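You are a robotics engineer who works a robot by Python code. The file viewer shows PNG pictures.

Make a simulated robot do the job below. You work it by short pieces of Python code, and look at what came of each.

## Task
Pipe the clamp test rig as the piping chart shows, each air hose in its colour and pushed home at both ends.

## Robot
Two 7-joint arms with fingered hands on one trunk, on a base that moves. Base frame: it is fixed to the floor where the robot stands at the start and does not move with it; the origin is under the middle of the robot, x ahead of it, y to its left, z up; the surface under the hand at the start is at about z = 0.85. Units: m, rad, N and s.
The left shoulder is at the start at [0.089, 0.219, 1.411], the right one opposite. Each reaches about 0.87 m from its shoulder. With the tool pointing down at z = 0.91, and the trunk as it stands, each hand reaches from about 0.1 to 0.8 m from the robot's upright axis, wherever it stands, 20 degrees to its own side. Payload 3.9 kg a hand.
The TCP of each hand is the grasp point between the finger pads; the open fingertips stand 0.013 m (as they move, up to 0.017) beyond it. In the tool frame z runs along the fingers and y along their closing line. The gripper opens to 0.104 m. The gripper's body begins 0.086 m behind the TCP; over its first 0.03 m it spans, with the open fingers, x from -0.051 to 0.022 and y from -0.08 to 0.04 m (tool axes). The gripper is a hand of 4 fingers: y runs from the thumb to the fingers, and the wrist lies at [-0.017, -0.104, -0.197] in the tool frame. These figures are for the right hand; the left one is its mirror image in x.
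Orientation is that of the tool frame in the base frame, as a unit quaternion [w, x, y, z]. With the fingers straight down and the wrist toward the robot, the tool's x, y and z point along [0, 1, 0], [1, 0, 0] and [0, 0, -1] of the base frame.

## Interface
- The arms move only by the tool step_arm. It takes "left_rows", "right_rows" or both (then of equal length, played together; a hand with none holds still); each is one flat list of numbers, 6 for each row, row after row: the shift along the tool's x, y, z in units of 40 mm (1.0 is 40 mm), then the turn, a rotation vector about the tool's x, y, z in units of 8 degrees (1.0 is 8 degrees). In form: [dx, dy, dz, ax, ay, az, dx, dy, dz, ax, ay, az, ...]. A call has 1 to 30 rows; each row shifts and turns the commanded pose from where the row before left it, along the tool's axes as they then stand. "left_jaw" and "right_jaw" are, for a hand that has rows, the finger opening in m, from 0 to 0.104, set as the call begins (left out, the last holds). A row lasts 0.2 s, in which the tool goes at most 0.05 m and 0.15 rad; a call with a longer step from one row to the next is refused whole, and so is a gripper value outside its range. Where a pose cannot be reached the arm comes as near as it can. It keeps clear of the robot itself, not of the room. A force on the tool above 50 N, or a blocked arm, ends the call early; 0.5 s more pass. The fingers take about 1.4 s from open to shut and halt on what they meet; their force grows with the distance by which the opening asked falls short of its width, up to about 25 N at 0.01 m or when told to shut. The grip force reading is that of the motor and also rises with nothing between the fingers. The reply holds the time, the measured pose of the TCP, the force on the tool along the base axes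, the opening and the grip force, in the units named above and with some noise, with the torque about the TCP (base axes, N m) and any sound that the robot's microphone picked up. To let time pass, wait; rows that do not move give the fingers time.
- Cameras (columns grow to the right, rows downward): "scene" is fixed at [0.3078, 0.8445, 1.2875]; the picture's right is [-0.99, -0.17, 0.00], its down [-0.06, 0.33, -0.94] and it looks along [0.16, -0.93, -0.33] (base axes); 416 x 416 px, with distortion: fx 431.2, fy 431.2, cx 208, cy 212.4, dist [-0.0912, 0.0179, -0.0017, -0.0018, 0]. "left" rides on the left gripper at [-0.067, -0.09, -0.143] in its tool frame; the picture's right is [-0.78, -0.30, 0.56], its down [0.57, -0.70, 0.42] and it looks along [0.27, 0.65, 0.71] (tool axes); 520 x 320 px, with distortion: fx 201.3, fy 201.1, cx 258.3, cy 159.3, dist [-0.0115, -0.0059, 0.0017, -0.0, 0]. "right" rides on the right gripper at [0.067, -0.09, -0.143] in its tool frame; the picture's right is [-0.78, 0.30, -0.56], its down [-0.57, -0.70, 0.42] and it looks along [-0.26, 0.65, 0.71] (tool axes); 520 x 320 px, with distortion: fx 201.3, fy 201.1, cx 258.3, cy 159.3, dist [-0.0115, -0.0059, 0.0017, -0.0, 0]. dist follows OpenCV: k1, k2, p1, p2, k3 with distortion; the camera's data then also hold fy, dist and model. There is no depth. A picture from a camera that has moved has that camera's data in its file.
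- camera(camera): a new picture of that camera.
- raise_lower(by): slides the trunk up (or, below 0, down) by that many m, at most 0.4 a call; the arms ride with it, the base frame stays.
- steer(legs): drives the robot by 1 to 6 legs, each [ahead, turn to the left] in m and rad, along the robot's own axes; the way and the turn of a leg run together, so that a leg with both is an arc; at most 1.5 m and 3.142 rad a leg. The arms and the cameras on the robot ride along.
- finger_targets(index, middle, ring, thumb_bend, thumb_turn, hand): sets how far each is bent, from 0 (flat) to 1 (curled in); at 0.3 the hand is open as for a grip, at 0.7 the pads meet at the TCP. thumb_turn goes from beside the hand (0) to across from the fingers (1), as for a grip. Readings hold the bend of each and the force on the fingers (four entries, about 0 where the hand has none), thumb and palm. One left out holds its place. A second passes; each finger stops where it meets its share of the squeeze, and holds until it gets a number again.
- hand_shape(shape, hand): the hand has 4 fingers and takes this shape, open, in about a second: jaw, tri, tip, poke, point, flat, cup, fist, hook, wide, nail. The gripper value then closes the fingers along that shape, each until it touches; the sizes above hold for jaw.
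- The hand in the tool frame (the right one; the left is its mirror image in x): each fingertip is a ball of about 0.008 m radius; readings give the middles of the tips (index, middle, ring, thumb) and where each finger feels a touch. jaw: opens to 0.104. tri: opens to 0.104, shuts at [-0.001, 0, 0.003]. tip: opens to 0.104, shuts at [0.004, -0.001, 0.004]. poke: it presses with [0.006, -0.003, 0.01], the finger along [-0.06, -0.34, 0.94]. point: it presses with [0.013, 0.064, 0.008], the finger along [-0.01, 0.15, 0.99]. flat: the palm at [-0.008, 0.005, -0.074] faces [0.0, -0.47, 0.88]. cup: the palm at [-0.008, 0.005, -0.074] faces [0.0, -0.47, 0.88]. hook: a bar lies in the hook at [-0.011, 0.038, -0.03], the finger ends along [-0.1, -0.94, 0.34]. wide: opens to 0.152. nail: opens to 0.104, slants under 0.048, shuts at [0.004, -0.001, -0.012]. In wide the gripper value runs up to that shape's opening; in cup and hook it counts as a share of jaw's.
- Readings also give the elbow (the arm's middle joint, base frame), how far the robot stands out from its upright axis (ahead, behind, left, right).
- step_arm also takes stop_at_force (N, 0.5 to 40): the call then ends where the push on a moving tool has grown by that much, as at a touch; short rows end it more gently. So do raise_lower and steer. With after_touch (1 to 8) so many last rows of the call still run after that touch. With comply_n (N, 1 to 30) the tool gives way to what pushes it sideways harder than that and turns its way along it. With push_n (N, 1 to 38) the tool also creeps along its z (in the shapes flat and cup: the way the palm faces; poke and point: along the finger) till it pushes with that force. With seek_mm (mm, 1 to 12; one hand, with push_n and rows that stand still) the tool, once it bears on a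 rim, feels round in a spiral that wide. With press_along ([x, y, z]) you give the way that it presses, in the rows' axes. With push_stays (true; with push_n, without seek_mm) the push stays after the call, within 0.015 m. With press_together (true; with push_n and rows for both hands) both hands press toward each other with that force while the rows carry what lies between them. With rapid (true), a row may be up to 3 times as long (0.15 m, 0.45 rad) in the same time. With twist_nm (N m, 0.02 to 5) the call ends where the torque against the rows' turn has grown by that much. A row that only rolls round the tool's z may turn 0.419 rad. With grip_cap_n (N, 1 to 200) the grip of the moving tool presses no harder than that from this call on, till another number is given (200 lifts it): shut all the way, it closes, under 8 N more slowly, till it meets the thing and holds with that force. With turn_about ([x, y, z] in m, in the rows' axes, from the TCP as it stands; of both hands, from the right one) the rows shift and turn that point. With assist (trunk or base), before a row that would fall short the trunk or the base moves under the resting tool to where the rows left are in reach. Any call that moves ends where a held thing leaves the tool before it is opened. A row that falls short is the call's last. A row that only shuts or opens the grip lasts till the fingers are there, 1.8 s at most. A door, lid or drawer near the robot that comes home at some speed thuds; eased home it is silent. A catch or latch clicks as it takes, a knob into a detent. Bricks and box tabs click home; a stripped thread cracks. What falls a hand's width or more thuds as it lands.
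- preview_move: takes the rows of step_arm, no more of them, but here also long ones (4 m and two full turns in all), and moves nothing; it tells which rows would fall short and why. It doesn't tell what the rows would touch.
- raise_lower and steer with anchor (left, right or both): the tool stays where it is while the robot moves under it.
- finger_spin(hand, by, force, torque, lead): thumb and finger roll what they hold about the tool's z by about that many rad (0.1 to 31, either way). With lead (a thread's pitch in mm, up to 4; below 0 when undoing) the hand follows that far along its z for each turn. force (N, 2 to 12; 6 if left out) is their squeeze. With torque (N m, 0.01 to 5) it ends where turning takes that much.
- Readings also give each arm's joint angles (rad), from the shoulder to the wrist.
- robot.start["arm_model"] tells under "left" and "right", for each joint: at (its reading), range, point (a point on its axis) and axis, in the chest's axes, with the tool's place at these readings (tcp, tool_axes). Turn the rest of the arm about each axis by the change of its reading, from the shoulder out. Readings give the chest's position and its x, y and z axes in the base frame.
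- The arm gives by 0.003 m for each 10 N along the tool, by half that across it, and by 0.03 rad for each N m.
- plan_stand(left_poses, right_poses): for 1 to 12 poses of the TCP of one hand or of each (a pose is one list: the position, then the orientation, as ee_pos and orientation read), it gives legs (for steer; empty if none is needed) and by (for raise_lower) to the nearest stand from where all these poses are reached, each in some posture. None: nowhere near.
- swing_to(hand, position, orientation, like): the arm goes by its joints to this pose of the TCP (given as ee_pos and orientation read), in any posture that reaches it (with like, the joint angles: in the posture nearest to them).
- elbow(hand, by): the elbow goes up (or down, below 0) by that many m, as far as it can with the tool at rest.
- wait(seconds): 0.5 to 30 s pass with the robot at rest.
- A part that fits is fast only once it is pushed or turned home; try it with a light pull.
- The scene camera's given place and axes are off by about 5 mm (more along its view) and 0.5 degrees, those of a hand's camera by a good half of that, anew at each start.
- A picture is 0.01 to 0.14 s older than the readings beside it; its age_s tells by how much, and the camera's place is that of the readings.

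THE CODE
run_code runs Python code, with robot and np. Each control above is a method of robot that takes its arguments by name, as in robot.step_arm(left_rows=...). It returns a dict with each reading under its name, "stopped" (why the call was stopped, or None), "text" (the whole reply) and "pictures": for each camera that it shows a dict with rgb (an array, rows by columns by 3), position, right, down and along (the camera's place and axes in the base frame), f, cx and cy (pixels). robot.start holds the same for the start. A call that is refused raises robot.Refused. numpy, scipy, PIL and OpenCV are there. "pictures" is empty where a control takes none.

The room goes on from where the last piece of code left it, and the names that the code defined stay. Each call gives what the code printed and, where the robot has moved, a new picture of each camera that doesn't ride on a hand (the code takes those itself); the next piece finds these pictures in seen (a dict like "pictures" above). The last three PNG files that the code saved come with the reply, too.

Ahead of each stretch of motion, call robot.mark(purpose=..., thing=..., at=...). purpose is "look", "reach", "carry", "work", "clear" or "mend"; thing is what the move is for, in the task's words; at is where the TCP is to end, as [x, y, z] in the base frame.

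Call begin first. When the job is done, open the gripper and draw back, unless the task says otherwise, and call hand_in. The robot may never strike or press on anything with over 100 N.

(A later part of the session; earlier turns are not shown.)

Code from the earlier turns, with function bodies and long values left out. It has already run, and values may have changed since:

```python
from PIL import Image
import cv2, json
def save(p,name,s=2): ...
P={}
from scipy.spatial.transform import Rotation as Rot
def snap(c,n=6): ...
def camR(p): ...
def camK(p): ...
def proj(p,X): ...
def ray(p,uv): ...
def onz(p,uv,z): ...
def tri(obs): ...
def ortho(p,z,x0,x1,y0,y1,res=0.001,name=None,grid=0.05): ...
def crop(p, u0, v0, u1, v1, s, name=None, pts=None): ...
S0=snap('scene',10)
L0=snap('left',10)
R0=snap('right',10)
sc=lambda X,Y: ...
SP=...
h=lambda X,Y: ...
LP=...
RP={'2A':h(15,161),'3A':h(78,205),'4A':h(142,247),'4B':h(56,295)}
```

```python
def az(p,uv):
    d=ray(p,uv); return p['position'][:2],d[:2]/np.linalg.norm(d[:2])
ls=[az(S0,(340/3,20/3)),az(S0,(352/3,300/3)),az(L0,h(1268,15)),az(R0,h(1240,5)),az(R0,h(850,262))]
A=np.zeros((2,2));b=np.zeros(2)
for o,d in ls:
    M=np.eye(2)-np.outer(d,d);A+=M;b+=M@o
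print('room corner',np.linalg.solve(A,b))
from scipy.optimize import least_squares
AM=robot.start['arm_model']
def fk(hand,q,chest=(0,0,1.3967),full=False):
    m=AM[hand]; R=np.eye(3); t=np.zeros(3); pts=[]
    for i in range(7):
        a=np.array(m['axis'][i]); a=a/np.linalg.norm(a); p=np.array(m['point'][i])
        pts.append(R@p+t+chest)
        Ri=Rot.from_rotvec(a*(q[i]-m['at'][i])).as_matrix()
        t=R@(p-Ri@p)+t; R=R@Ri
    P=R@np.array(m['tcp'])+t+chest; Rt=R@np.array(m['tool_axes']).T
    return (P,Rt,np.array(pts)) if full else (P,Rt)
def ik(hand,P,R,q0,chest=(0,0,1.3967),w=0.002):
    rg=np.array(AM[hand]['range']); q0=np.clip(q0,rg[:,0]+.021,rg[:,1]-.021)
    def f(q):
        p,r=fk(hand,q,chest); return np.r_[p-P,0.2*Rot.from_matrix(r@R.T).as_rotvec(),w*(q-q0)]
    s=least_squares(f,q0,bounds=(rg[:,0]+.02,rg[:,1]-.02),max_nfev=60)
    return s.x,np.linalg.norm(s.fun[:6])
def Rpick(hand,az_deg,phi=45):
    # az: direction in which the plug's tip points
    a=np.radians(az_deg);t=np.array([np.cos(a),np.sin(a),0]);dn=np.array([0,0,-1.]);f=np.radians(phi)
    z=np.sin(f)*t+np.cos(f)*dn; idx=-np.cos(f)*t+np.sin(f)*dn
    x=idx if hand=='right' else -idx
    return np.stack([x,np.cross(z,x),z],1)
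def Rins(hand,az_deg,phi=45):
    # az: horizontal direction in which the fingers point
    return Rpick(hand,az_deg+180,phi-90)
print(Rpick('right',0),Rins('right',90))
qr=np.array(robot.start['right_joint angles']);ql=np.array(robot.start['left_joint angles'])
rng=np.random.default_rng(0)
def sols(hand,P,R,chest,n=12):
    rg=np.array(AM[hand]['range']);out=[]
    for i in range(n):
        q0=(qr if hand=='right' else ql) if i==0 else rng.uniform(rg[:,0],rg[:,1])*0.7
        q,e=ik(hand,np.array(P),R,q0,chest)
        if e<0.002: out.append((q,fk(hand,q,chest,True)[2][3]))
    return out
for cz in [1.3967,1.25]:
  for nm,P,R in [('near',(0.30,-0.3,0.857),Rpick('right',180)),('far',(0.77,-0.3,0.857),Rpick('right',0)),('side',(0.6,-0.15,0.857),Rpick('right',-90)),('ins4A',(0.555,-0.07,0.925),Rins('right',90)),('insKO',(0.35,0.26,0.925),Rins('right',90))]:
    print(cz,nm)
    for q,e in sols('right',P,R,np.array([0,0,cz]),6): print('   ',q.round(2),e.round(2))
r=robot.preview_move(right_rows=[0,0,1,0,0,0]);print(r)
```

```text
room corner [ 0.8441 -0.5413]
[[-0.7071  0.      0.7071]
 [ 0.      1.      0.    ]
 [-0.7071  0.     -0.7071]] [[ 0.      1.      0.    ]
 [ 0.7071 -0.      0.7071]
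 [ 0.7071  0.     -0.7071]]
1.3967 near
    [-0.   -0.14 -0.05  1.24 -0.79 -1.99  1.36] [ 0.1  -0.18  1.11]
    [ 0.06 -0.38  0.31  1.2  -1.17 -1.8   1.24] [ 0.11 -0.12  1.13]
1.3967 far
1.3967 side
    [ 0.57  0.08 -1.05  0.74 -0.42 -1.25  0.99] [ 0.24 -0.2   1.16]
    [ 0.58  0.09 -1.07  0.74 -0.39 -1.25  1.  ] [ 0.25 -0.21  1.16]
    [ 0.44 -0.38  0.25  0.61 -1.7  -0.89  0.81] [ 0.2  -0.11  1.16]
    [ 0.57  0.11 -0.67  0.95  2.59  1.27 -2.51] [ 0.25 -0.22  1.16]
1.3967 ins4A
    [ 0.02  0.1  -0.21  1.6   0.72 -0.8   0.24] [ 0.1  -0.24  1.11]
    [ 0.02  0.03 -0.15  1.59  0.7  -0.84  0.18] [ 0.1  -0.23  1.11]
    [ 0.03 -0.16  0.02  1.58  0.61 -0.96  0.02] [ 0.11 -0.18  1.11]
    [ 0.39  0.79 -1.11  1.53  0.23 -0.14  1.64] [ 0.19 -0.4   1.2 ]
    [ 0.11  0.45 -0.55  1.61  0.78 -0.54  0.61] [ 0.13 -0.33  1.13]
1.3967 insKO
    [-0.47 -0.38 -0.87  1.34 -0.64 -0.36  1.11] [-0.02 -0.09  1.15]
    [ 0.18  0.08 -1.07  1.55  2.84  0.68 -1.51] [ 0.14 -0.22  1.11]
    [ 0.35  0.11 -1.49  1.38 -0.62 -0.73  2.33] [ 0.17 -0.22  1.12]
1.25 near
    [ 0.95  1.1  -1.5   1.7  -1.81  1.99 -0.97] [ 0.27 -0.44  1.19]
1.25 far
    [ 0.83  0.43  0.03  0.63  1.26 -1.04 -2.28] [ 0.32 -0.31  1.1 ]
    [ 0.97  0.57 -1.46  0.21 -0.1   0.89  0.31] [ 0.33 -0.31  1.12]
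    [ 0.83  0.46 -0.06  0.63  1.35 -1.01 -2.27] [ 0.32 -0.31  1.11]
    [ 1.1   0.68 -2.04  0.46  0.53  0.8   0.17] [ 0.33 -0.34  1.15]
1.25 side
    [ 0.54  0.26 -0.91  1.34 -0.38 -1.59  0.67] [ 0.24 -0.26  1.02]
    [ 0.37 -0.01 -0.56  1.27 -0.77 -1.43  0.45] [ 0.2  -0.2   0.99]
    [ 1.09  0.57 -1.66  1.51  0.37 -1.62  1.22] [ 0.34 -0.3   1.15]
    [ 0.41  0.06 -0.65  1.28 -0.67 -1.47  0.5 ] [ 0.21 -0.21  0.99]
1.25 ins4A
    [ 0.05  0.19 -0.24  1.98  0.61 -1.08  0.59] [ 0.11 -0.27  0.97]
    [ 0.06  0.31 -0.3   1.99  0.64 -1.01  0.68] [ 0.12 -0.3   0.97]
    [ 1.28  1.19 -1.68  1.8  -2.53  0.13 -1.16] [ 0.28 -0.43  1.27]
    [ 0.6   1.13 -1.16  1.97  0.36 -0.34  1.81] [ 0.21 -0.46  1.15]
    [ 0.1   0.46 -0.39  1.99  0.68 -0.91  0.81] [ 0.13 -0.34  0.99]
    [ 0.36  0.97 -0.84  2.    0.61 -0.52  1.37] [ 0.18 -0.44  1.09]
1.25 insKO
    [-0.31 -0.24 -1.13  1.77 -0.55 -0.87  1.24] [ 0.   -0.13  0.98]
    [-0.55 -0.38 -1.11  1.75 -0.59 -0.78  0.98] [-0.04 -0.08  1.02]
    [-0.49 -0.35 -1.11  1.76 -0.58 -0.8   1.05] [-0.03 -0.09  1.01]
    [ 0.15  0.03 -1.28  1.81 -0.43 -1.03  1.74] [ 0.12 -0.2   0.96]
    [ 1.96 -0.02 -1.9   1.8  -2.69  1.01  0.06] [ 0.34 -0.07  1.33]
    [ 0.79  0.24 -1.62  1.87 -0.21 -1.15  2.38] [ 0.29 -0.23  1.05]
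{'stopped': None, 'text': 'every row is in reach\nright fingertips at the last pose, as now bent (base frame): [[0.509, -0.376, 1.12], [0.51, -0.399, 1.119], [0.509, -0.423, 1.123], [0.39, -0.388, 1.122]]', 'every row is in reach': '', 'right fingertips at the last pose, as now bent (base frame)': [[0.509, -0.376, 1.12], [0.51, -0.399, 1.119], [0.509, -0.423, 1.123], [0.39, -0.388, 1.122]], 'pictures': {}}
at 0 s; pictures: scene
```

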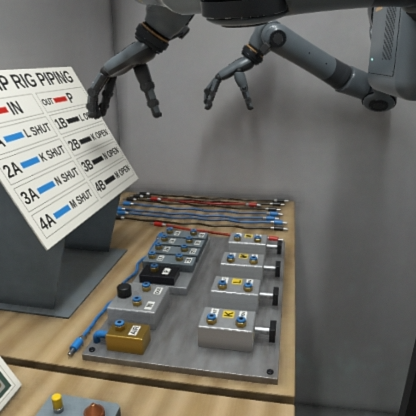

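```python
from scipy.spatial.transform import Slerp
def q2R(q): return Rot.from_quat([q[1],q[2],q[3],q[0]]).as_matrix()
def R2q(R):
    q=Rot.from_matrix(R).as_quat(); return [float(q[3]),float(q[0]),float(q[1]),float(q[2])]
ST=dict(robot.start)
def upd(r):
    for k,v in r.items():
        if k not in('pictures',): ST[k]=v
    return r
def pose(hand): return np.array(ST[hand+'_ee_pos'],float),q2R(ST[hand+'_orientation'])
def torows(P0,R0_,poses):
    rows=[];P,R=np.array(P0,float),R0_
    for P1,R1 in poses:
        rows+=list(R.T@(np.array(P1)-P)/0.04)+list(np.degrees(Rot.from_matrix(R.T@R1).as_rotvec())/8); P,R=np.array(P1,float),R1
    return [float(x) for x in rows]
def dense(wps,blend=0.35):
    # piecewise path through waypoints with rounded corners
    Ps=[np.array(w[0],float) for w in wps];Rs=[w[1] for w in wps]
    def lerp(a,b,t): return (a[0]+(b[0]-a[0])*t, a[1]@Rot.from_rotvec(t*Rot.from_matrix(a[1].T@b[1]).as_rotvec()).as_matrix())
    W=list(zip(Ps,Rs));out=[W[0]];cur=W[0]
    for i in range(1,len(W)):
        if i<len(W)-1 and blend>0:
            l1=np.linalg.norm(W[i][0]-W[i-1][0])+1e-6;l2=np.linalg.norm(W[i+1][0]-W[i][0])+1e-6;m=max(min(l1,l2),0.01)
            a=lerp(W[i],W[i-1],min(blend*m/l1,0.45));b=lerp(W[i],W[i+1],min(blend*m/l2,0.45))
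            out+=[lerp(cur,a,t) for t in np.linspace(0,1,41)[1:]]
            out+=[lerp(lerp(a,W[i],t),lerp(W[i],b,t),t) for t in np.linspace(0,1,21)[1:]];cur=b
        else:
            out+=[lerp(cur,W[i],t) for t in np.linspace(0,1,41)[1:]];cur=W[i]
    return out,lerp
def plan(wps,v=0.035,w=0.12,n=None,blend=0.35,ease=True):
    D,lerp=dense(wps,blend)
    c=[0]
    for a,b in zip(D[:-1],D[1:]):
        c.append(c[-1]+max(np.linalg.norm(b[0]-a[0])/v,np.linalg.norm(Rot.from_matrix(a[1].T@b[1]).as_rotvec())/w,1e-9))
    c=np.array(c)
    if n is None: n=max(1,int(np.ceil(c[-1]+(1 if ease and c[-1]>2 else 0))))
    st=np.ones(n)
    if ease and n>3: st[0]=st[-1]=0.5
    s=np.cumsum(st)/st.sum()*c[-1];out=[]
    for x in s:
        i=min(max(np.searchsorted(c,x),1),len(c)-1); out.append(lerp(D[i-1],D[i],min(1,(x-c[i-1])/(c[i]-c[i-1]))))
    return out
def prev(hand,wps):
    P,R=pose(hand); r=robot.preview_move(**{hand+'_rows':torows(P,R,wps)}); return r['text'].split('\n'+hand+' fingertips')[0]
def simq(hand,poses,q=None,chest=None):
    q=np.array(ST[hand+'_joint angles']) if q is None else q; chest=np.array(ST['chest position']) if chest is None else chest; out=[]
    for P,R in poses:
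        q,e=ik(hand,np.array(P),R,q,chest); out.append((q,fk(hand,q,chest,True)[2][3],e))
    return out
for nm,wp in {'red1far':[((0.60,-0.225,0.90),Rpick('right',-10)),((0.628,-0.23,0.857),Rpick('right',-10))],
 'blk1near':[((0.36,-0.3,1.0),Rpick('right',-130,20)),((0.298,-0.25,0.857),Rpick('right',180))],
 'blk1near35':[((0.36,-0.3,1.0),Rpick('right',-130,20)),((0.298,-0.25,0.857),Rpick('right',180,35))],
 'blu3near':[((0.36,-0.3,1.0),Rpick('right',-130,20)),((0.31,-0.37,0.857),Rpick('right',180))],
 'blk4near':[((0.36,-0.3,1.0),Rpick('right',-130,20)),((0.29,-0.495,0.857),Rpick('right',180))],
 'red2near':[((0.36,-0.3,1.0),Rpick('right',-130,20)),((0.385,-0.44,0.857),Rpick('right',180))],
 'IN':[((0.5,-0.1,1.05),Rins('right',90)),((0.54,0.22,0.925),Rins('right',90))],
 'KO':[((0.5,-0.1,1.05),Rins('right',90)),((0.34,0.25,0.925),Rins('right',90))],
 'NO':[((0.5,-0.1,1.05),Rins('right',90)),((0.34,-0.08,0.925),Rins('right',90))],
 }.items():
    print(nm,prev('right',wp))
    s=simq('right',plan([pose('right')]+wp,v=0.06,w=0.25)); print('   min elbow y',min(x[1][1] for x in s).round(3),s[-1][0].round(2),s[-1][1].round(3),round(s[-1][2],4))
```

```text
red1far every row is in reach
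   min elbow y -0.438 [ 0.5   0.81 -1.18  1.28  0.87  0.03 -0.91] [ 0.216 -0.402  1.216] 0.0
blk1near every row is in reach
   min elbow y -0.434 [ 0.   -0.27 -0.02  1.2  -0.9  -1.99  1.4 ] [ 0.1   -0.145  1.118] 0.0
blk1near35 every row is in reach
   min elbow y -0.433 [-0.12 -0.14 -0.25  1.4  -0.72 -1.99  1.55] [ 0.064 -0.177  1.11 ] 0.0
blu3near every row is in reach
   min elbow y -0.434 [ 0.03  0.08 -0.11  1.23 -0.56 -1.99  1.35] [ 0.108 -0.243  1.109] 0.0
blk4near every row is in reach
   min elbow y -0.434 [-0.    0.47 -0.26  1.24 -0.13 -1.9   1.39] [ 0.097 -0.349  1.136] 0.0
red2near every row is in reach
   min elbow y -0.434 [ 0.32  0.36 -0.35  0.89 -0.1  -1.91  1.45] [ 0.195 -0.308  1.146] 0.0
IN every row is in reach
   min elbow y -0.433 [ 0.22 -0.38 -0.51  1.03 -0.09 -0.44  0.88] [ 0.146 -0.099  1.144] 0.0
KO every row is in reach
   min elbow y -0.433 [-0.54 -0.38 -0.88  1.39 -0.59 -0.36  1.  ] [-0.034 -0.088  1.159] 0.0
NO every row is in reach
   min elbow y -0.434 [-0.63  0.35 -0.43  2.14  0.67 -0.59  0.28] [-0.091 -0.298  1.162] 0.0
at 0 s; pictures: scene
```

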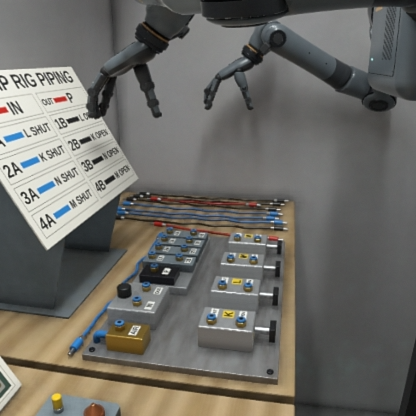

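```python
def show(r,hands=('right',)):
    print('t',r.get('t'),'stopped',r.get('stopped'),'chest',r.get('chest position'),'out',r.get('stands out'))
    for hd in hands:
        print(' ',hd,'pos',r[hd+'_ee_pos'],'F',r[hd+'_force'],'T',r[hd+'_wrist_torque'],'open',r[hd+'_opening'],'grip',r[hd+'_grasp_force'])
        print('    q',r[hd+'_joint angles'],'elbow',r[hd+'_elbow'],'ff',r[hd+'_finger forces'])
        print('    tips',r[hd+'_fingertips'])
    known=('left_','right_','t:','trunk travel','robot x','stands out','chest ')
    ex=[l for l in r['text'].split('\n') if not l.startswith(known)]
    if ex: print('  >>',ex)
def go(right=None,left=None,v=0.035,w=0.12,n=None,blend=0.35,ease=True,hold=0,quiet=False,**kw):
    wp={k:x for k,x in (('right',right),('left',left)) if x is not None}
    N=n or max(len(plan([pose(k)]+x,v,w,None,blend,ease)) for k,x in wp.items())
    PL={k:plan([pose(k)]+x,v,w,N,blend,ease) for k,x in wp.items()}
    rows={k:torows(*pose(k),PL[k])+[0.]*6*hold for k in wp}
    tot=N+hold;nc=int(np.ceil(tot/30));m=int(np.ceil(tot/nc))
    for i in range(0,tot,m):
        r=upd(robot.step_arm(**{k+'_rows':rows[k][6*i:6*(i+m)] for k in wp},**kw))
        if r['stopped']: break
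    if not quiet: show(r,tuple(wp))
    for k,x in wp.items():
        P,R=pose(k); e=(P-np.array(x[-1][0]))*1000; a=np.degrees(Rot.from_matrix(R@x[-1][1].T).as_rotvec())
        if not quiet or np.linalg.norm(e)>3 or np.linalg.norm(a)>2: print('  err',k,e.round(1),a.round(1),r['stopped'])
    return r
VIEWS={'S0':S0,'L0':L0,'R0':R0}
robot.mark(purpose='reach',thing='red air hose, far plug',at=[0.628,-0.23,0.86])
r=upd(robot.hand_shape(shape='tip',hand='right')); show(r); print(r['right_bend'])
r=go(right=[((0.60,-0.235,0.93),Rpick('right',-10))],right_jaw=0.03)
R1=snap('right');S1=snap('scene');L1=snap('left');VIEWS.update(R1=R1,S1=S1,L1=L1)
save(R1,'a.png',2.5);save(L1,'b.png',2.5);crop(S1,100,100,320,300,6,'c.png')
```

```text
t 0.9 stopped None chest [-0.0002, -0.0006, 1.3967] out [0.684, 0.235, 0.41, 0.518]
  right pos [0.4507, -0.3884, 1.1626] F [-0.3, 0.5, 0.5] T [-0.01, 0.03, 0.0] open 0.0983 grip 0.0
    q [-0.251, 0.822, 0.286, 2.368, 0.78, -1.431, 0.344] elbow [0.0302, -0.4416, 1.2093] ff [0.0, 0.0, 0.0, 0.1, 0.1, 0.0]
    tips [[0.0118, 0.0579, 0.0032], [-0.0111, -0.0039, -0.0411], [-0.03, -0.0075, -0.0509], [0.0004, -0.0604, 0.0012]]
[0.32, 0.9, 0.93, 0.3, 0.98]
t 4.5 stopped None chest [-0.0003, -0.0006, 1.3967] out [0.684, 0.235, 0.41, 0.517]
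  right pos [0.5997, -0.2363, 0.9305] F [-0.3, 0.7, -0.1] T [0.0, 0.0, 0.03] open 0.0294 grip 0.0
    q [0.26, 0.937, -0.836, 1.665, 0.833, -0.23, -0.99] elbow [0.1562, -0.4368, 1.2233] ff [0.0, 0.1, 0.0, 0.1, 0.0, 0.0]
    tips [[0.0092, 0.0221, 0.004], [-0.0103, -0.0032, -0.045], [-0.0301, -0.007, -0.0539], [-0.0002, -0.0227, 0.0031]]
  >> ["right joints allow a turn about the tool's z of: [1.222, -4.189]"]
  err right [-0.3 -1.3  0.5] [-0.1  0.3  0.1] None
at 5 s; pictures: scene, a.png, b.png, c.png
```

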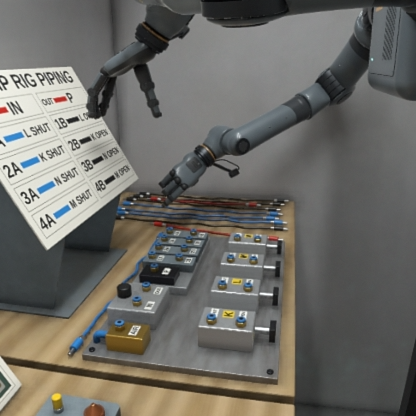

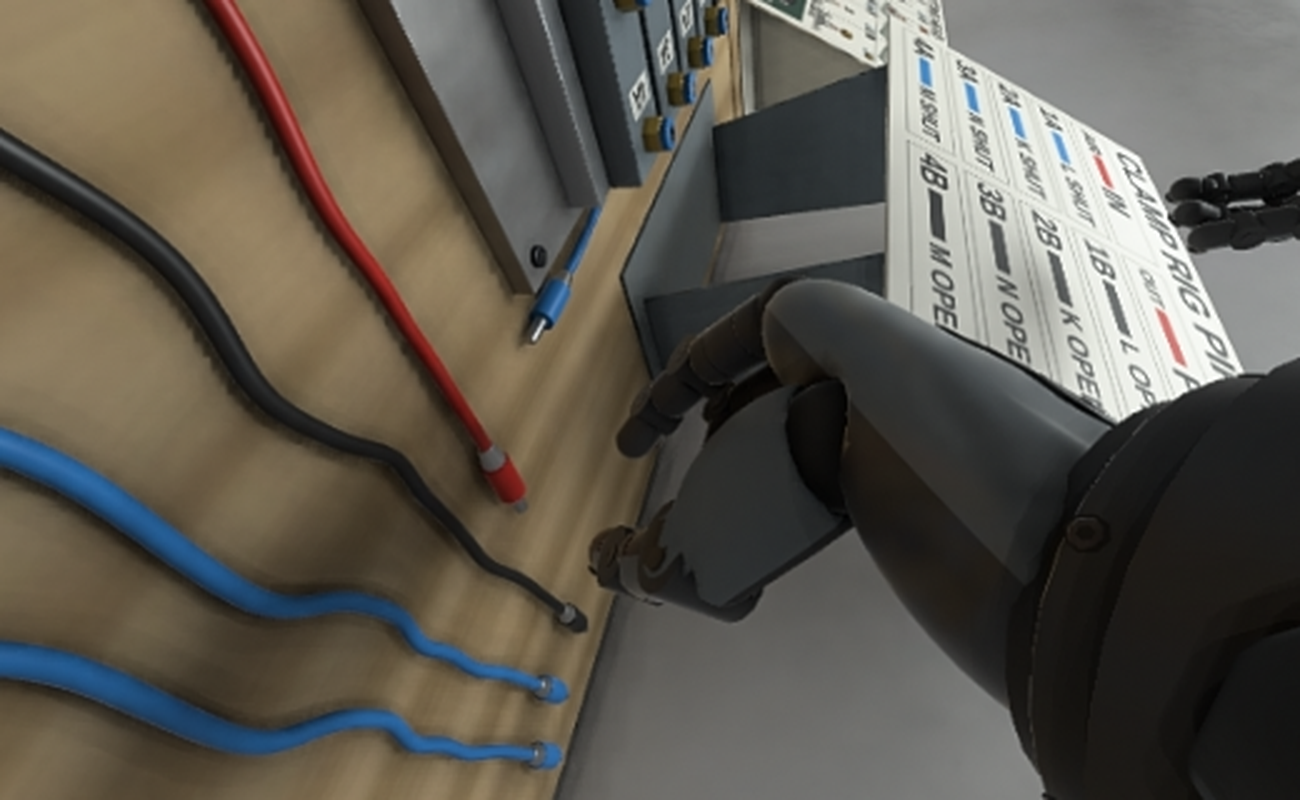

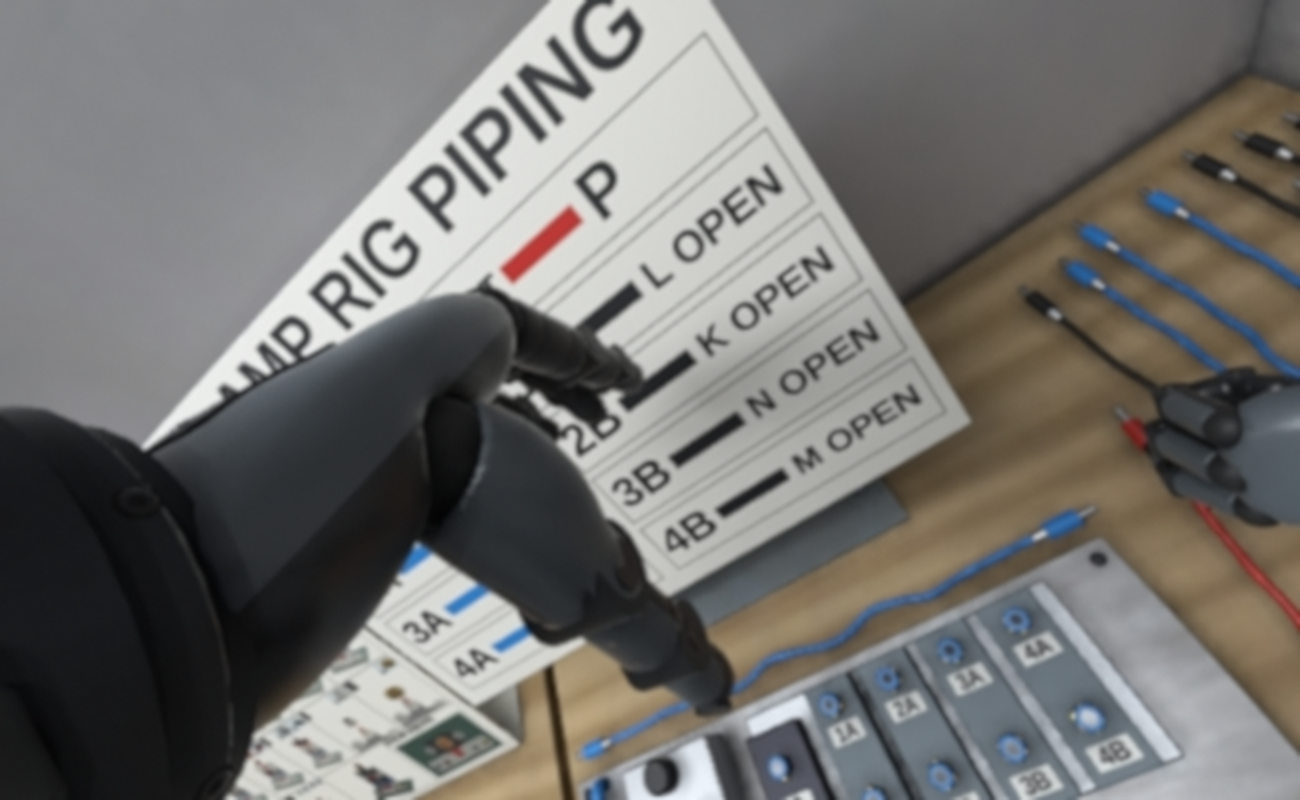

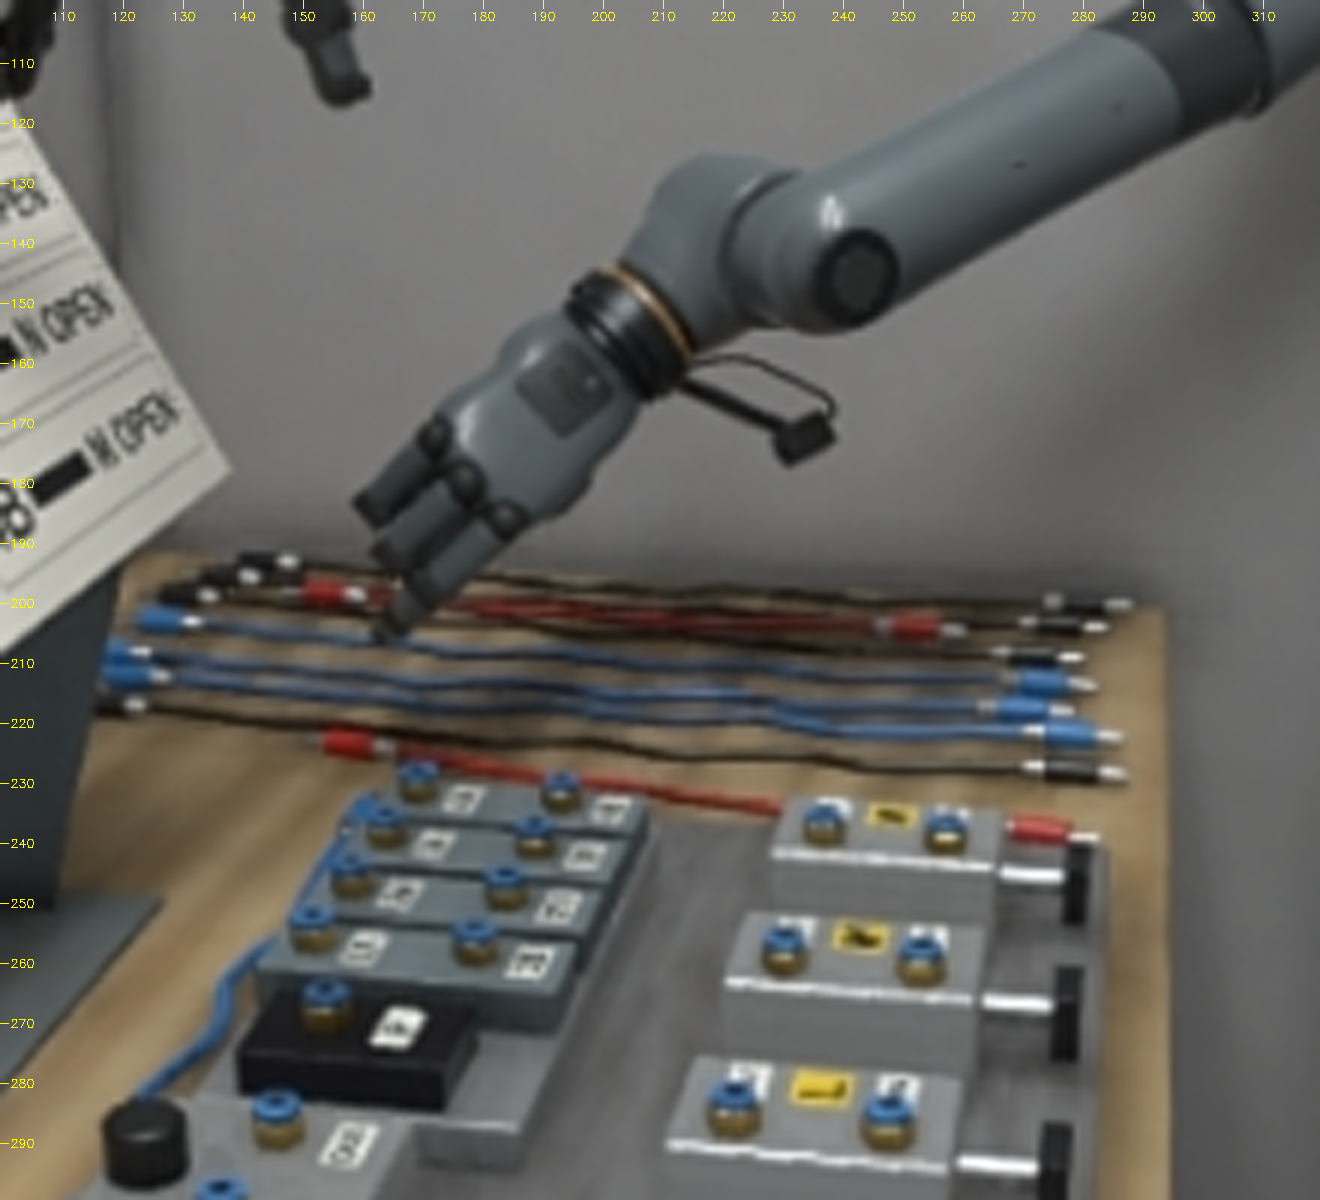

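```python
def tipsW(hand):
    P,R=pose(hand); return np.array([P+R@np.array(t) for t in ST[hand+'_fingertips']])
def ballpts(p,C,r=0.008,n=16):
    d=C-p['position'];d/=np.linalg.norm(d);a=np.cross(d,[0.3,0.5,0.8]);a/=np.linalg.norm(a);b=np.cross(d,a)
    return proj(p,[C+r*(np.cos(t)*a+np.sin(t)*b) for t in np.linspace(0,2*np.pi,n,endpoint=False)])
T=tipsW('right')
crop(R1,170,150,290,260,10,'a.png',pts=np.vstack([ballpts(R1,T[0]),ballpts(R1,T[3])]))
crop(R1,190,0,310,150,8,'b.png')
crop(R0,90,95,210,165,10,'c.png')
```

```text
at 5 s; pictures: a.png, b.png, c.png
```

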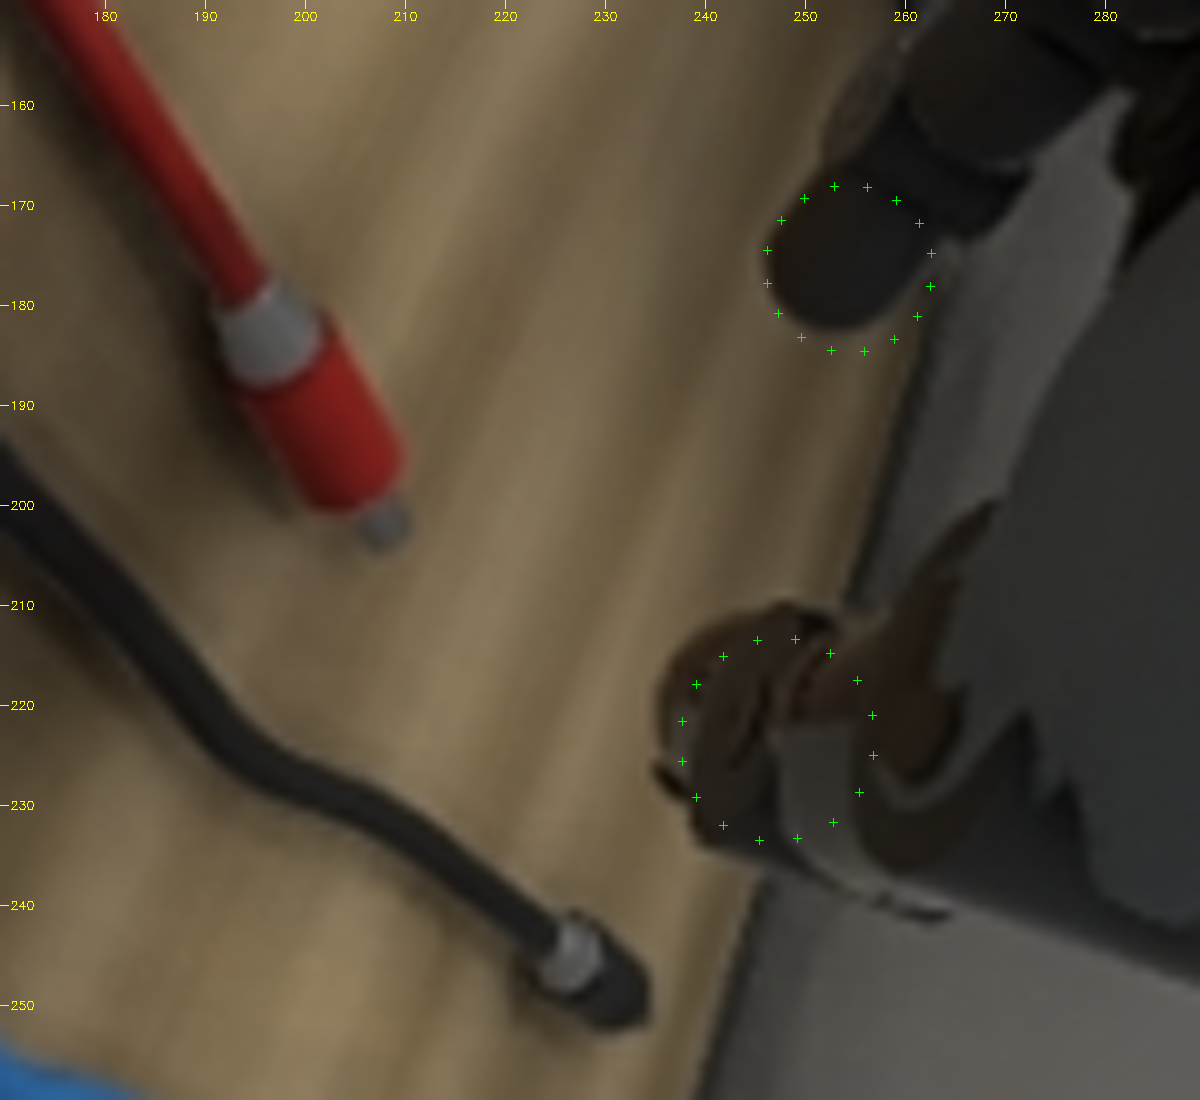

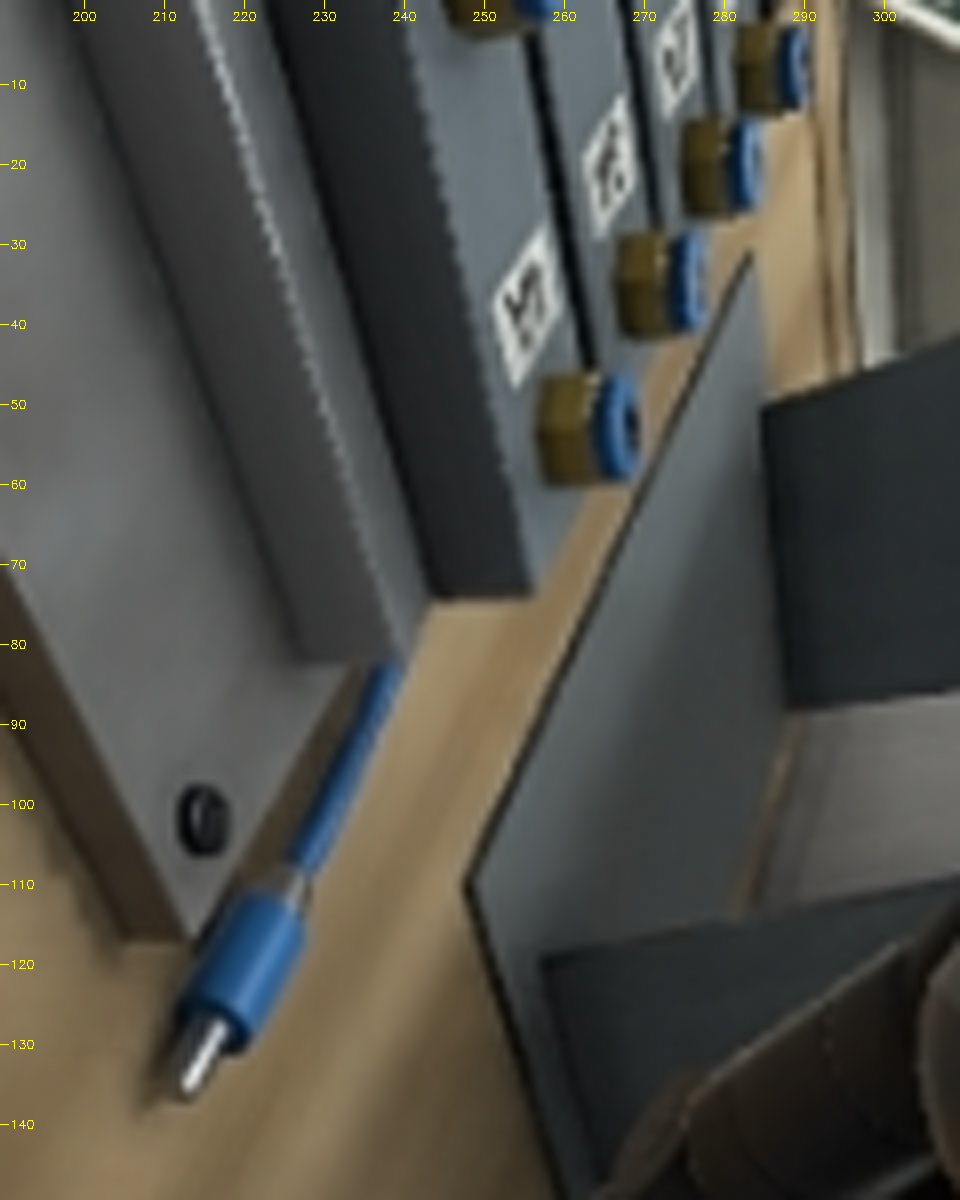

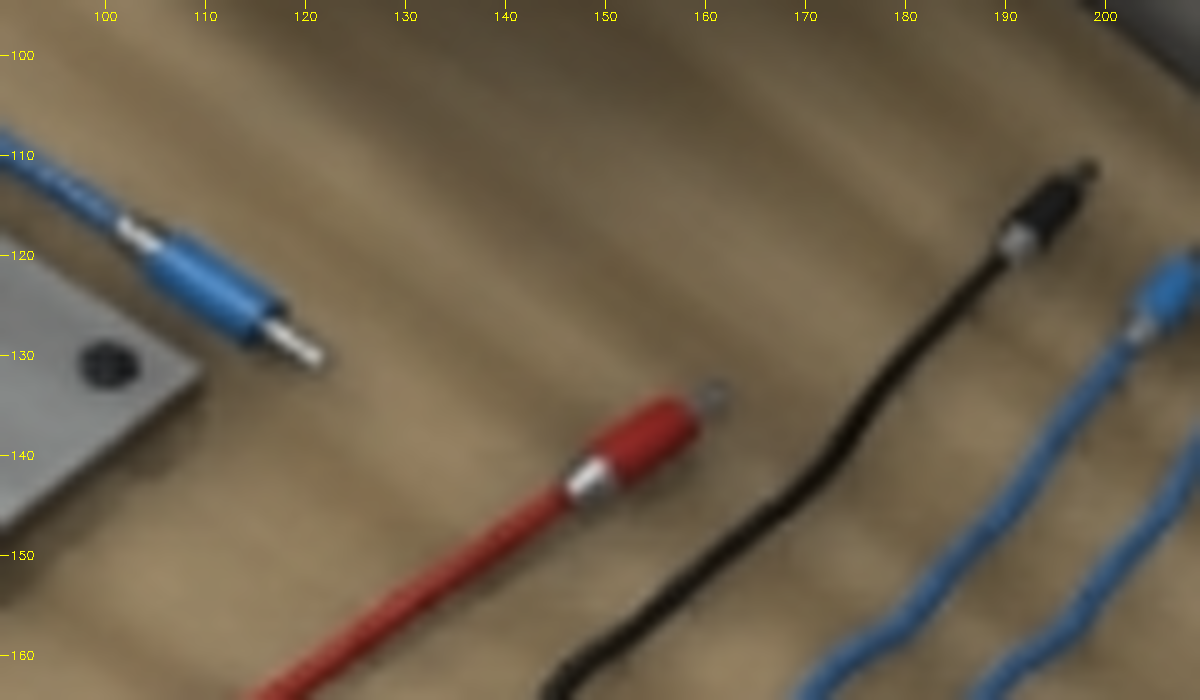

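```python
def cc(u0,v0,s): return lambda X,Y:(u0+X/s-0.5,v0+Y/s-0.5)
OBS={}
def add(view,f,d):
    for k,v in d.items(): OBS[(view,k)]=f(*v)
add('R1',cc(190,0,8),{'4A':(632,422),'3A':(700,280),'2A':(757,165),'1A':(806,65),'screwFR':(208,820),'plFR':(193,940),'plFRb':(122,940),'stand':(467,885),'standL':(751,255),'b0tip':(186,1090),'v4c':(531,597),'subc':(392,661)})
add('R1',cc(170,150,10),{'r1tip':(385,527)}); add('R1',h,{'chartL':(890,20)})
add('R0',cc(0,40,6),{'4A':(339,351),'3A':(186,247),'2A':(33,151),'4B':(134,462),'screwFR':(605,548),'plFR':(661,550),'stand':(575,278),'b0tip':(733,545),'r1tip':(969,566),'v4c':(447,392),'subc':(495,450),'chartR':(719,60)})
add('L0',cc(280,200,6),{'4A':(759,286),'3A':(598,359),'2A':(450,427),'1A':(310,491),'4B':(937,521),'3B':(752,597),'2B':(579,664),'P':(186,641),'screwFR':(956,140),'plFR':(962,92),'b0tip':(945,22)})
add('L0',h,{'chartR':(971,421),'chartL':(470,708),'stand':(908,517),'r1tip':(1118,407)})
for k,v in SP.items(): OBS[('S0',k)]=v
add('S0',sc,{'stand':(402,424),'standL':(52,830)}); add('S0',cc(0,0,3),{'chartR':(415,537),'chartL':(141,750)})
CAMOF=lambda v:{'S':'scene','L':'left','R':'right'}[v[0]]
COR={c:np.zeros(6) for c in('scene','left','right')}
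def corr(p,c,x=None):
    x=COR[c] if x is None else x
    q=dict(p);R=camR(p); q['position']=p['position']+R.T@x[:3]; R2=Rot.from_rotvec(x[3:]).as_matrix()@R
    q['right'],q['down'],q['along']=R2; return q
def V(n): return corr(VIEWS[n],CAMOF(n))
PT={}; FIX=[]  # FIX: (view,world point,uv,sigma)
FIX+=[('R1',T[0],(253.6,175.3),1.0),('R1',T[3],(245.8,222.5),1.5)]
def bundle(verbose=True,extra=None):
    names=sorted({k for (v,k) in OBS if sum(1 for (v2,k2) in OBS if k2==k)>=2})
    X0=[PT[k] if k in PT else tri([(V(v),uv) for (v,k2),uv in OBS.items() if k2==k])[0] for k in names]
    views=sorted({v for (v,k) in OBS}|{f[0] for f in FIX}); hv=[v for v in views if v[0]!='S']
    idx={v:[(names.index(k),uv) for (v2,k),uv in OBS.items() if v2==v and k in names] for v in views}
    def f(x,det=False):
        c={'scene':x[0:6],'left':x[6:12],'right':x[12:18]};dv=x[18:18+6*len(hv)].reshape(-1,6);X=x[18+6*len(hv):].reshape(-1,3);res=[];D={}
        for v in views:
            p=corr(VIEWS[v],None,c[CAMOF(v)]+(dv[hv.index(v)] if v in hv else 0))
            if idx[v]:
                e=proj(p,X[[i for i,_ in idx[v]]])-np.array([uv for _,uv in idx[v]]);res.append(e.ravel()/0.35);D[v]={names[i]:ee for (i,_),ee in zip(idx[v],e)}
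            for fv,W,uv,s in FIX:
                if fv==v: res.append((proj(p,W)[0]-uv)/s)
        res+=[c['scene']/([.005,.005,.008]+[.008]*3),c['left']/([.003]*3+[.006]*3),c['right']/([.003]*3+[.006]*3),(dv/([.0002]*3+[.001]*3)).ravel()]
        if extra: res.append(extra(dict(zip(names,X))))
        return D if det else np.concatenate(res)
    s=least_squares(f,np.r_[COR['scene'],COR['left'],COR['right'],np.zeros(6*len(hv)),np.ravel(X0)],loss='soft_l1',x_scale=0.001,f_scale=2.)
    x=s.x;COR['scene'],COR['left'],COR['right']=x[0:6],x[6:12],x[12:18]
    PT.update(dict(zip(names,x[18+6*len(hv):].reshape(-1,3))))
    if verbose:
        print(COR)
        for v,d in f(x,True).items(): print(v,'rms',np.sqrt(np.mean(np.square(list(d.values())))).round(2),{k:e.round(1).tolist() for k,e in d.items() if np.abs(e).max()>0.8})
        for k in names: print(k,PT[k])
bundle()
print(tri([(V('R1'),cc(170,150,10)(238,297)),(V('R0'),cc(90,95,10)(567,492))]))
print(tri([(V('R1'),cc(190,0,8)(304,872)),(V('R0'),cc(90,95,10)(118,222))]))
```

```text
{'scene': array([ 0.0008,  0.0019,  0.005 ,  0.0005, -0.0048,  0.005 ]), 'left': array([ 0.0051, -0.0019,  0.0006,  0.002 , -0.0097, -0.0035]), 'right': array([ 0.0001,  0.001 , -0.0026, -0.0022, -0.0022,  0.0074])}
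L0 rms 0.31 {'b0tip': [0.0, -0.8], 'r1tip': [-0.1, 0.8]}
R0 rms 0.25 {'2A': [0.3, -0.9]}
R1 rms 0.23 {}
S0 rms 0.14 {}
1A [0.5532 0.0578 0.9098]
2A [0.5522 0.0122 0.9088]
2B [0.4947 0.0134 0.9094]
3A [ 0.5516 -0.0329  0.9094]
3B [ 0.4938 -0.0325  0.9099]
4A [ 0.5505 -0.079   0.91  ]
4B [ 0.4931 -0.0784  0.9098]
P [0.5331 0.1125 0.9094]
b0tip [ 0.5948 -0.1722  0.8588]
chartL [0.6444 0.2973 1.0142]
chartR [ 0.636  -0.1219  1.0147]
plFR [ 0.576  -0.1605  0.8629]
r1tip [ 0.6448 -0.2345  0.8585]
screwFR [ 0.565  -0.1491  0.8648]
stand [ 0.654  -0.0624  0.8524]
standL [0.659  0.2347 0.851 ]
subc [ 0.5672 -0.1102  0.8781]
v4c [ 0.5656 -0.0973  0.8965]
(array([ 0.6024, -0.2268,  0.8563]), [array([ 0. , -0.3]), array([0.2, 0. ])])
(array([ 0.5953, -0.1258,  0.8595]), [array([0.1, 0.3]), array([-0.2,  0. ])])
at 5 s; pictures: none, as the robot has not moved
```

```python
import time
PG=dict(ls=0.024,rs=0.0065,lt=0.013,rt=0.003,lf=0.009,rf=0.0045)
def basis(a):
    a=np.array(a,float);a/=np.linalg.norm(a);u=np.cross(a,[0.13,0.31,0.94] if abs(a[2])<0.8 else [1,0,0]);u/=np.linalg.norm(u);return a,u,np.cross(a,u)
def plugparts(C,a):
    g=PG;return [(-g['ls']/2,g['ls']/2,g['rs']),(g['ls']/2,g['ls']/2+g['lt'],g['rt']),(-g['ls']/2-g['lf'],-g['ls']/2,g['rf'])]
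def drawplug(im,p,C,a,u0,v0,s,col=(0,255,0)):
    a,u,w=basis(a);t=np.linspace(0,2*np.pi,32)
    for s0,s1,r in plugparts(C,a):
        pts=np.vstack([C+a*z+r*(np.outer(np.cos(t),u)+np.outer(np.sin(t),w)) for z in(s0,s1)])
        uv=((proj(p,pts)-[u0,v0]+0.5)*s).astype(np.int32)
        cv2.polylines(im,[cv2.convexHull(uv)],True,col,1)
def drawring(im,p,C,u0,v0,s,rs=(0.0033,0.0075),col=(255,0,255)):
    t=np.linspace(0,2*np.pi,32)
    for r in rs:
        uv=((proj(p,C+r*np.stack([np.cos(t),np.sin(t),0*t],1))-[u0,v0]+0.5)*s).astype(np.int32); cv2.polylines(im,[uv],True,col,1)
def tile(p,X,half=0.035,size=480,plugs=(),rings=(),gain=1.0):
    X=np.array(X,float);uv=proj(p,X)[0];d=(X-p['position'])@camR(p)[2]
    s=max(1,int(round(size/(2*half*p['f']/d))));n=int(np.ceil(size/s));u0=int(round(uv[0]-n/2));v0=int(round(uv[1]-n/2))
    pad=600;big=cv2.copyMakeBorder(p['rgb'],pad,pad,pad,pad,cv2.BORDER_CONSTANT)
    if not(-pad<=u0<big.shape[1]-pad-n and -pad<=v0<big.shape[0]-pad-n): return np.zeros((size,size,3),np.uint8),(0,0,1)
    im=cv2.resize(big[v0+pad:v0+pad+n,u0+pad:u0+pad+n],None,fx=s,fy=s,interpolation=cv2.INTER_CUBIC)[:size,:size]
    im=(255*(im/255.)**(1/gain)).astype(np.uint8).copy()
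    for C,a in plugs: drawplug(im,p,np.array(C,float),a,u0,v0,s)
    for C in rings: drawring(im,p,np.array(C,float),u0,v0,s)
    return im,(u0,v0,s)
TL=[]
def sheet(views,X,name='a.png',cols=3,size=480,**kw):
    ims=[];TL.clear()
    for i,v in enumerate(views):
        XX=X
        if isinstance(v,tuple): v,XX=v
        im,g=tile(V(v),XX,size=size,**kw);cv2.putText(im,v,(4,14),0,0.5,(255,255,0),1);ims.append(im);TL.append((v,g,(i%cols)*size,(i//cols)*size,size))
    cols=min(cols,len(ims))
    while len(ims)%cols: ims.append(np.zeros_like(ims[0]))
    Image.fromarray(np.vstack([np.hstack(ims[i:i+cols]) for i in range(0,len(ims),cols)])).save(name)
def px(X,Y):
    for v,(u0,v0,s),ox,oy,sz in TL:
        if ox<=X<ox+sz and oy<=Y<oy+sz: return v,(u0+(X-ox)/s-0.5,v0+(Y-oy)/s-0.5)
a1=np.array([0.6448-0.6024,-0.2345+0.2268,0]);a1/=np.linalg.norm(a1)
C1=np.array([0.6448,-0.2345,0.8575])-a1*0.0245
Cb=np.array([0.5948,-0.1722+0.0245,0.8585])
sheet([('R1',C1),('R0',C1),('L0',C1),('R1',Cb),('R0',Cb),('R1',PT['4A'])],None,plugs=[(C1,a1),(Cb,(0,-1,0))],rings=[PT['4A']],gain=1.3)
print(C1,np.degrees(np.arctan2(a1[1],a1[0])))
```

```text
[ 0.6207 -0.2301  0.8575] -10.292954443301022
at 5 s; pictures: a.png
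```

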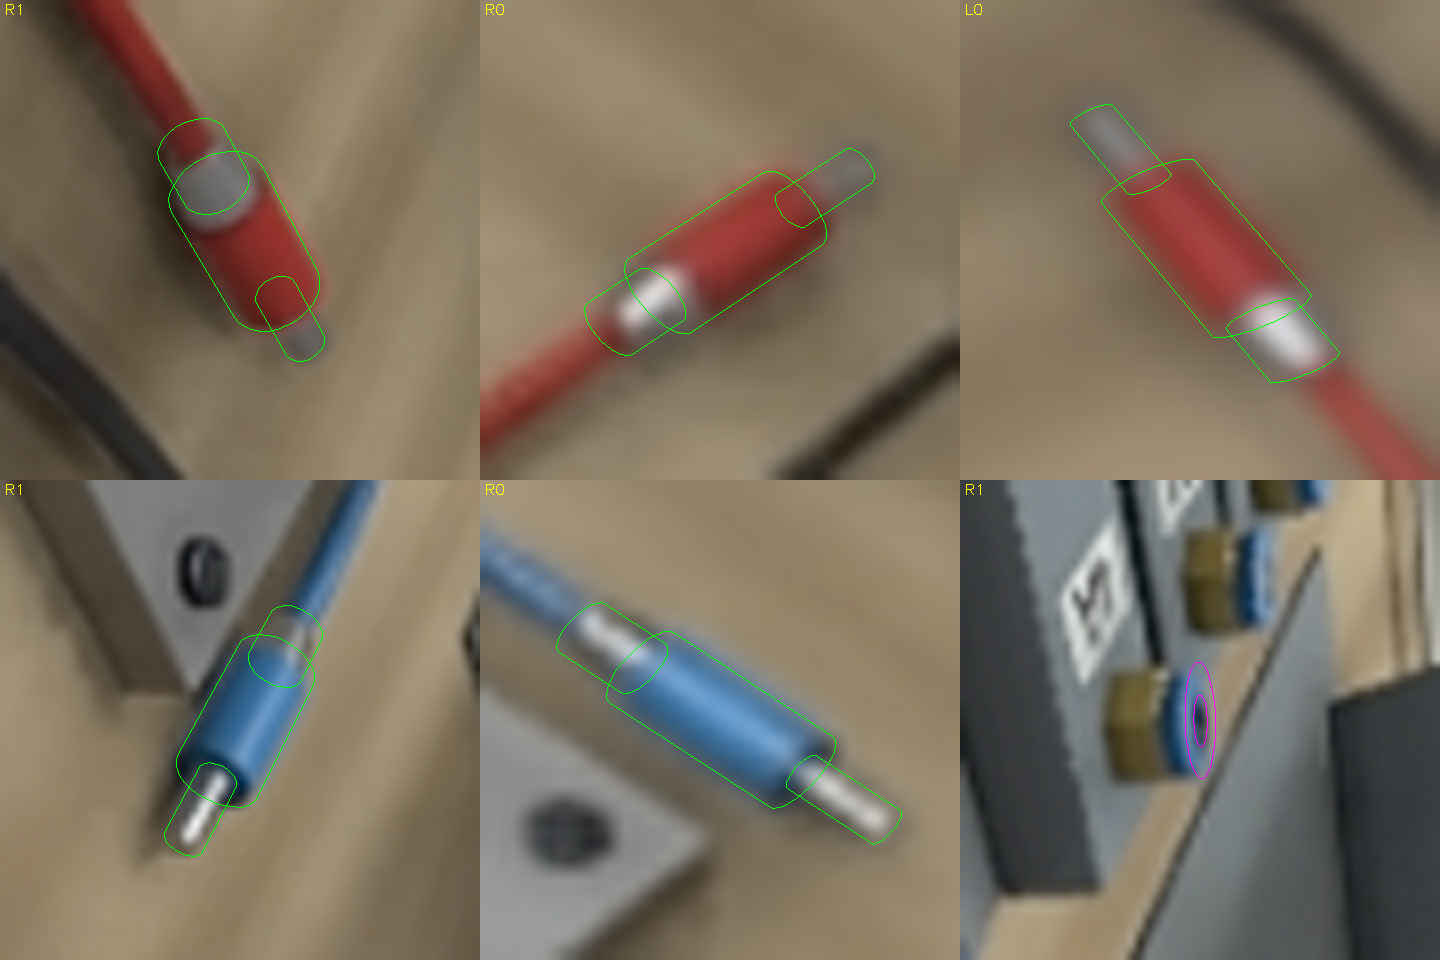

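```python
def Gframe(hand,tips=None):
    m=1 if hand=='right' else -1
    if tips is None: i,t=np.array([m*0.008,0.0142,0.004]),np.array([0,-0.0148,0.003])
    else: i,t=np.array(tips[0]),np.array(tips[3])
    c=(i-t)/np.linalg.norm(i-t);z=np.array([0,0,1.]);z-=c*(z@c);z/=np.linalg.norm(z)
    return (i+t)/2,np.stack([np.cross(c,z),c,z],1)
def TP(hand,Pw,Rg):
    Ct,Gt=Gframe(hand);R=Rg@Gt.T;return np.array(Pw,float)-R@Ct,R
def pinch(hand):
    P,R=pose(hand);Ct,Gt=Gframe(hand,ST[hand+'_fingertips']);return P+R@Ct,R@Gt
Z=np.array([0,0,1.])
Rg=Rpick('right',-10.3)
r=go(right=[TP('right',C1+Z*0.03,Rg),TP('right',C1+Z*0.012,Rg)],right_jaw=0.022,v=0.025)
VIEWS['R2']=snap('right',4)
print(tipsW('right'))
sheet(['R2'],C1,plugs=[(C1,a1)],size=700,gain=1.4)
```

```text
t 5.8 stopped None chest [-0.0001, -0.0007, 1.3967] out [0.684, 0.235, 0.41, 0.477]
  right pos [0.6222, -0.2289, 0.8772] F [0.5, 0.5, -0.1] T [0.03, -0.02, 0.0] open 0.0217 grip 0.2
    q [0.29, 0.75, -0.876, 1.37, 0.916, 0.042, -0.962] elbow [0.1714, -0.3983, 1.1896] ff [0.0, 0.1, 0.1, 0.1, 0.0, 0.0]
    tips [[0.0082, 0.0181, 0.0039], [-0.0113, -0.0035, -0.0457], [-0.0301, -0.007, -0.0539], [-0.0003, -0.0187, 0.0033]]
  >> ["right joints allow a turn about the tool's z of: [1.571, -1.222]"]
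  err right [1.3 2.2 2.5] [ 0.2 -0.4  0.1] None
[[ 0.6258 -0.2095  0.8728]
 [ 0.5959 -0.2324  0.9162]
 [ 0.6007 -0.2421  0.934 ]
 [ 0.6185 -0.2465  0.871 ]]
at 6 s; pictures: scene, a.png
```

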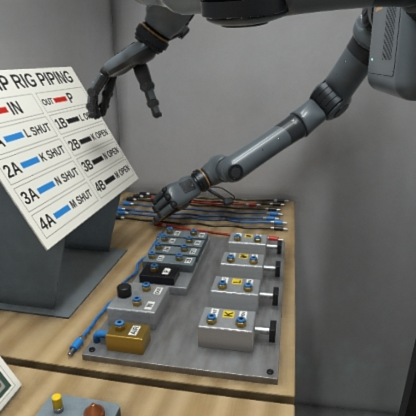

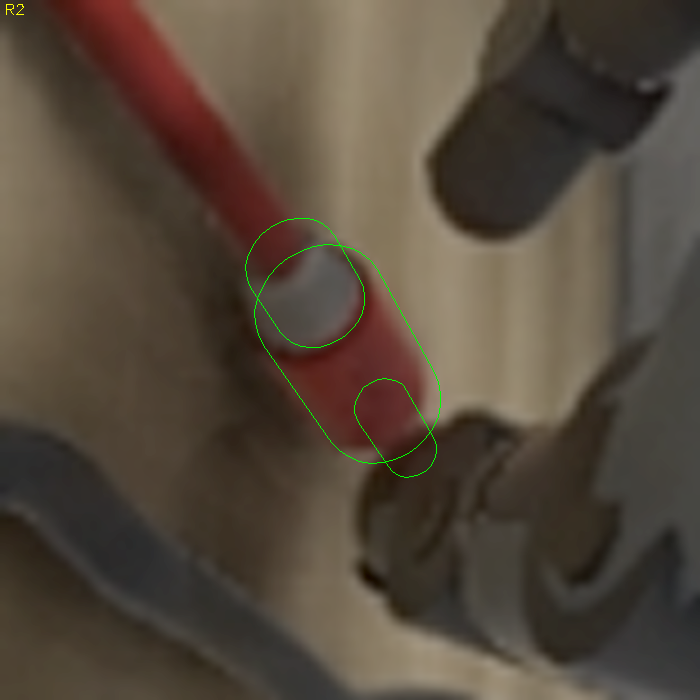

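```python
r=robot.camera(camera='right');print([k for k in r.keys()]);print(r['text'][:600])
print(TP('right',C1+Z*0.012,Rg))
def cam2tool(p,hand):
    c0=robot.start['pictures'].get(hand)
    return c0
for n in['R0','R1','R2']:
    print(n,VIEWS[n]['position'])
print(r['pictures']['right']['position'])
```

```text
['stopped', 'text', 'taken', 'pictures']
taken
(array([ 0.6209, -0.2311,  0.8747]), array([[-0.6293,  0.335 ,  0.7013],
       [ 0.3845,  0.9184, -0.0937],
       [-0.6754,  0.2107, -0.7067]]))
R0 [ 0.3608 -0.3221  1.305 ]
R1 [ 0.4382 -0.3     0.9847]
R2 [ 0.4474 -0.2739  0.9117]
[ 0.4474 -0.2739  0.9117]
at 6 s; pictures: none, as the robot has not moved
```

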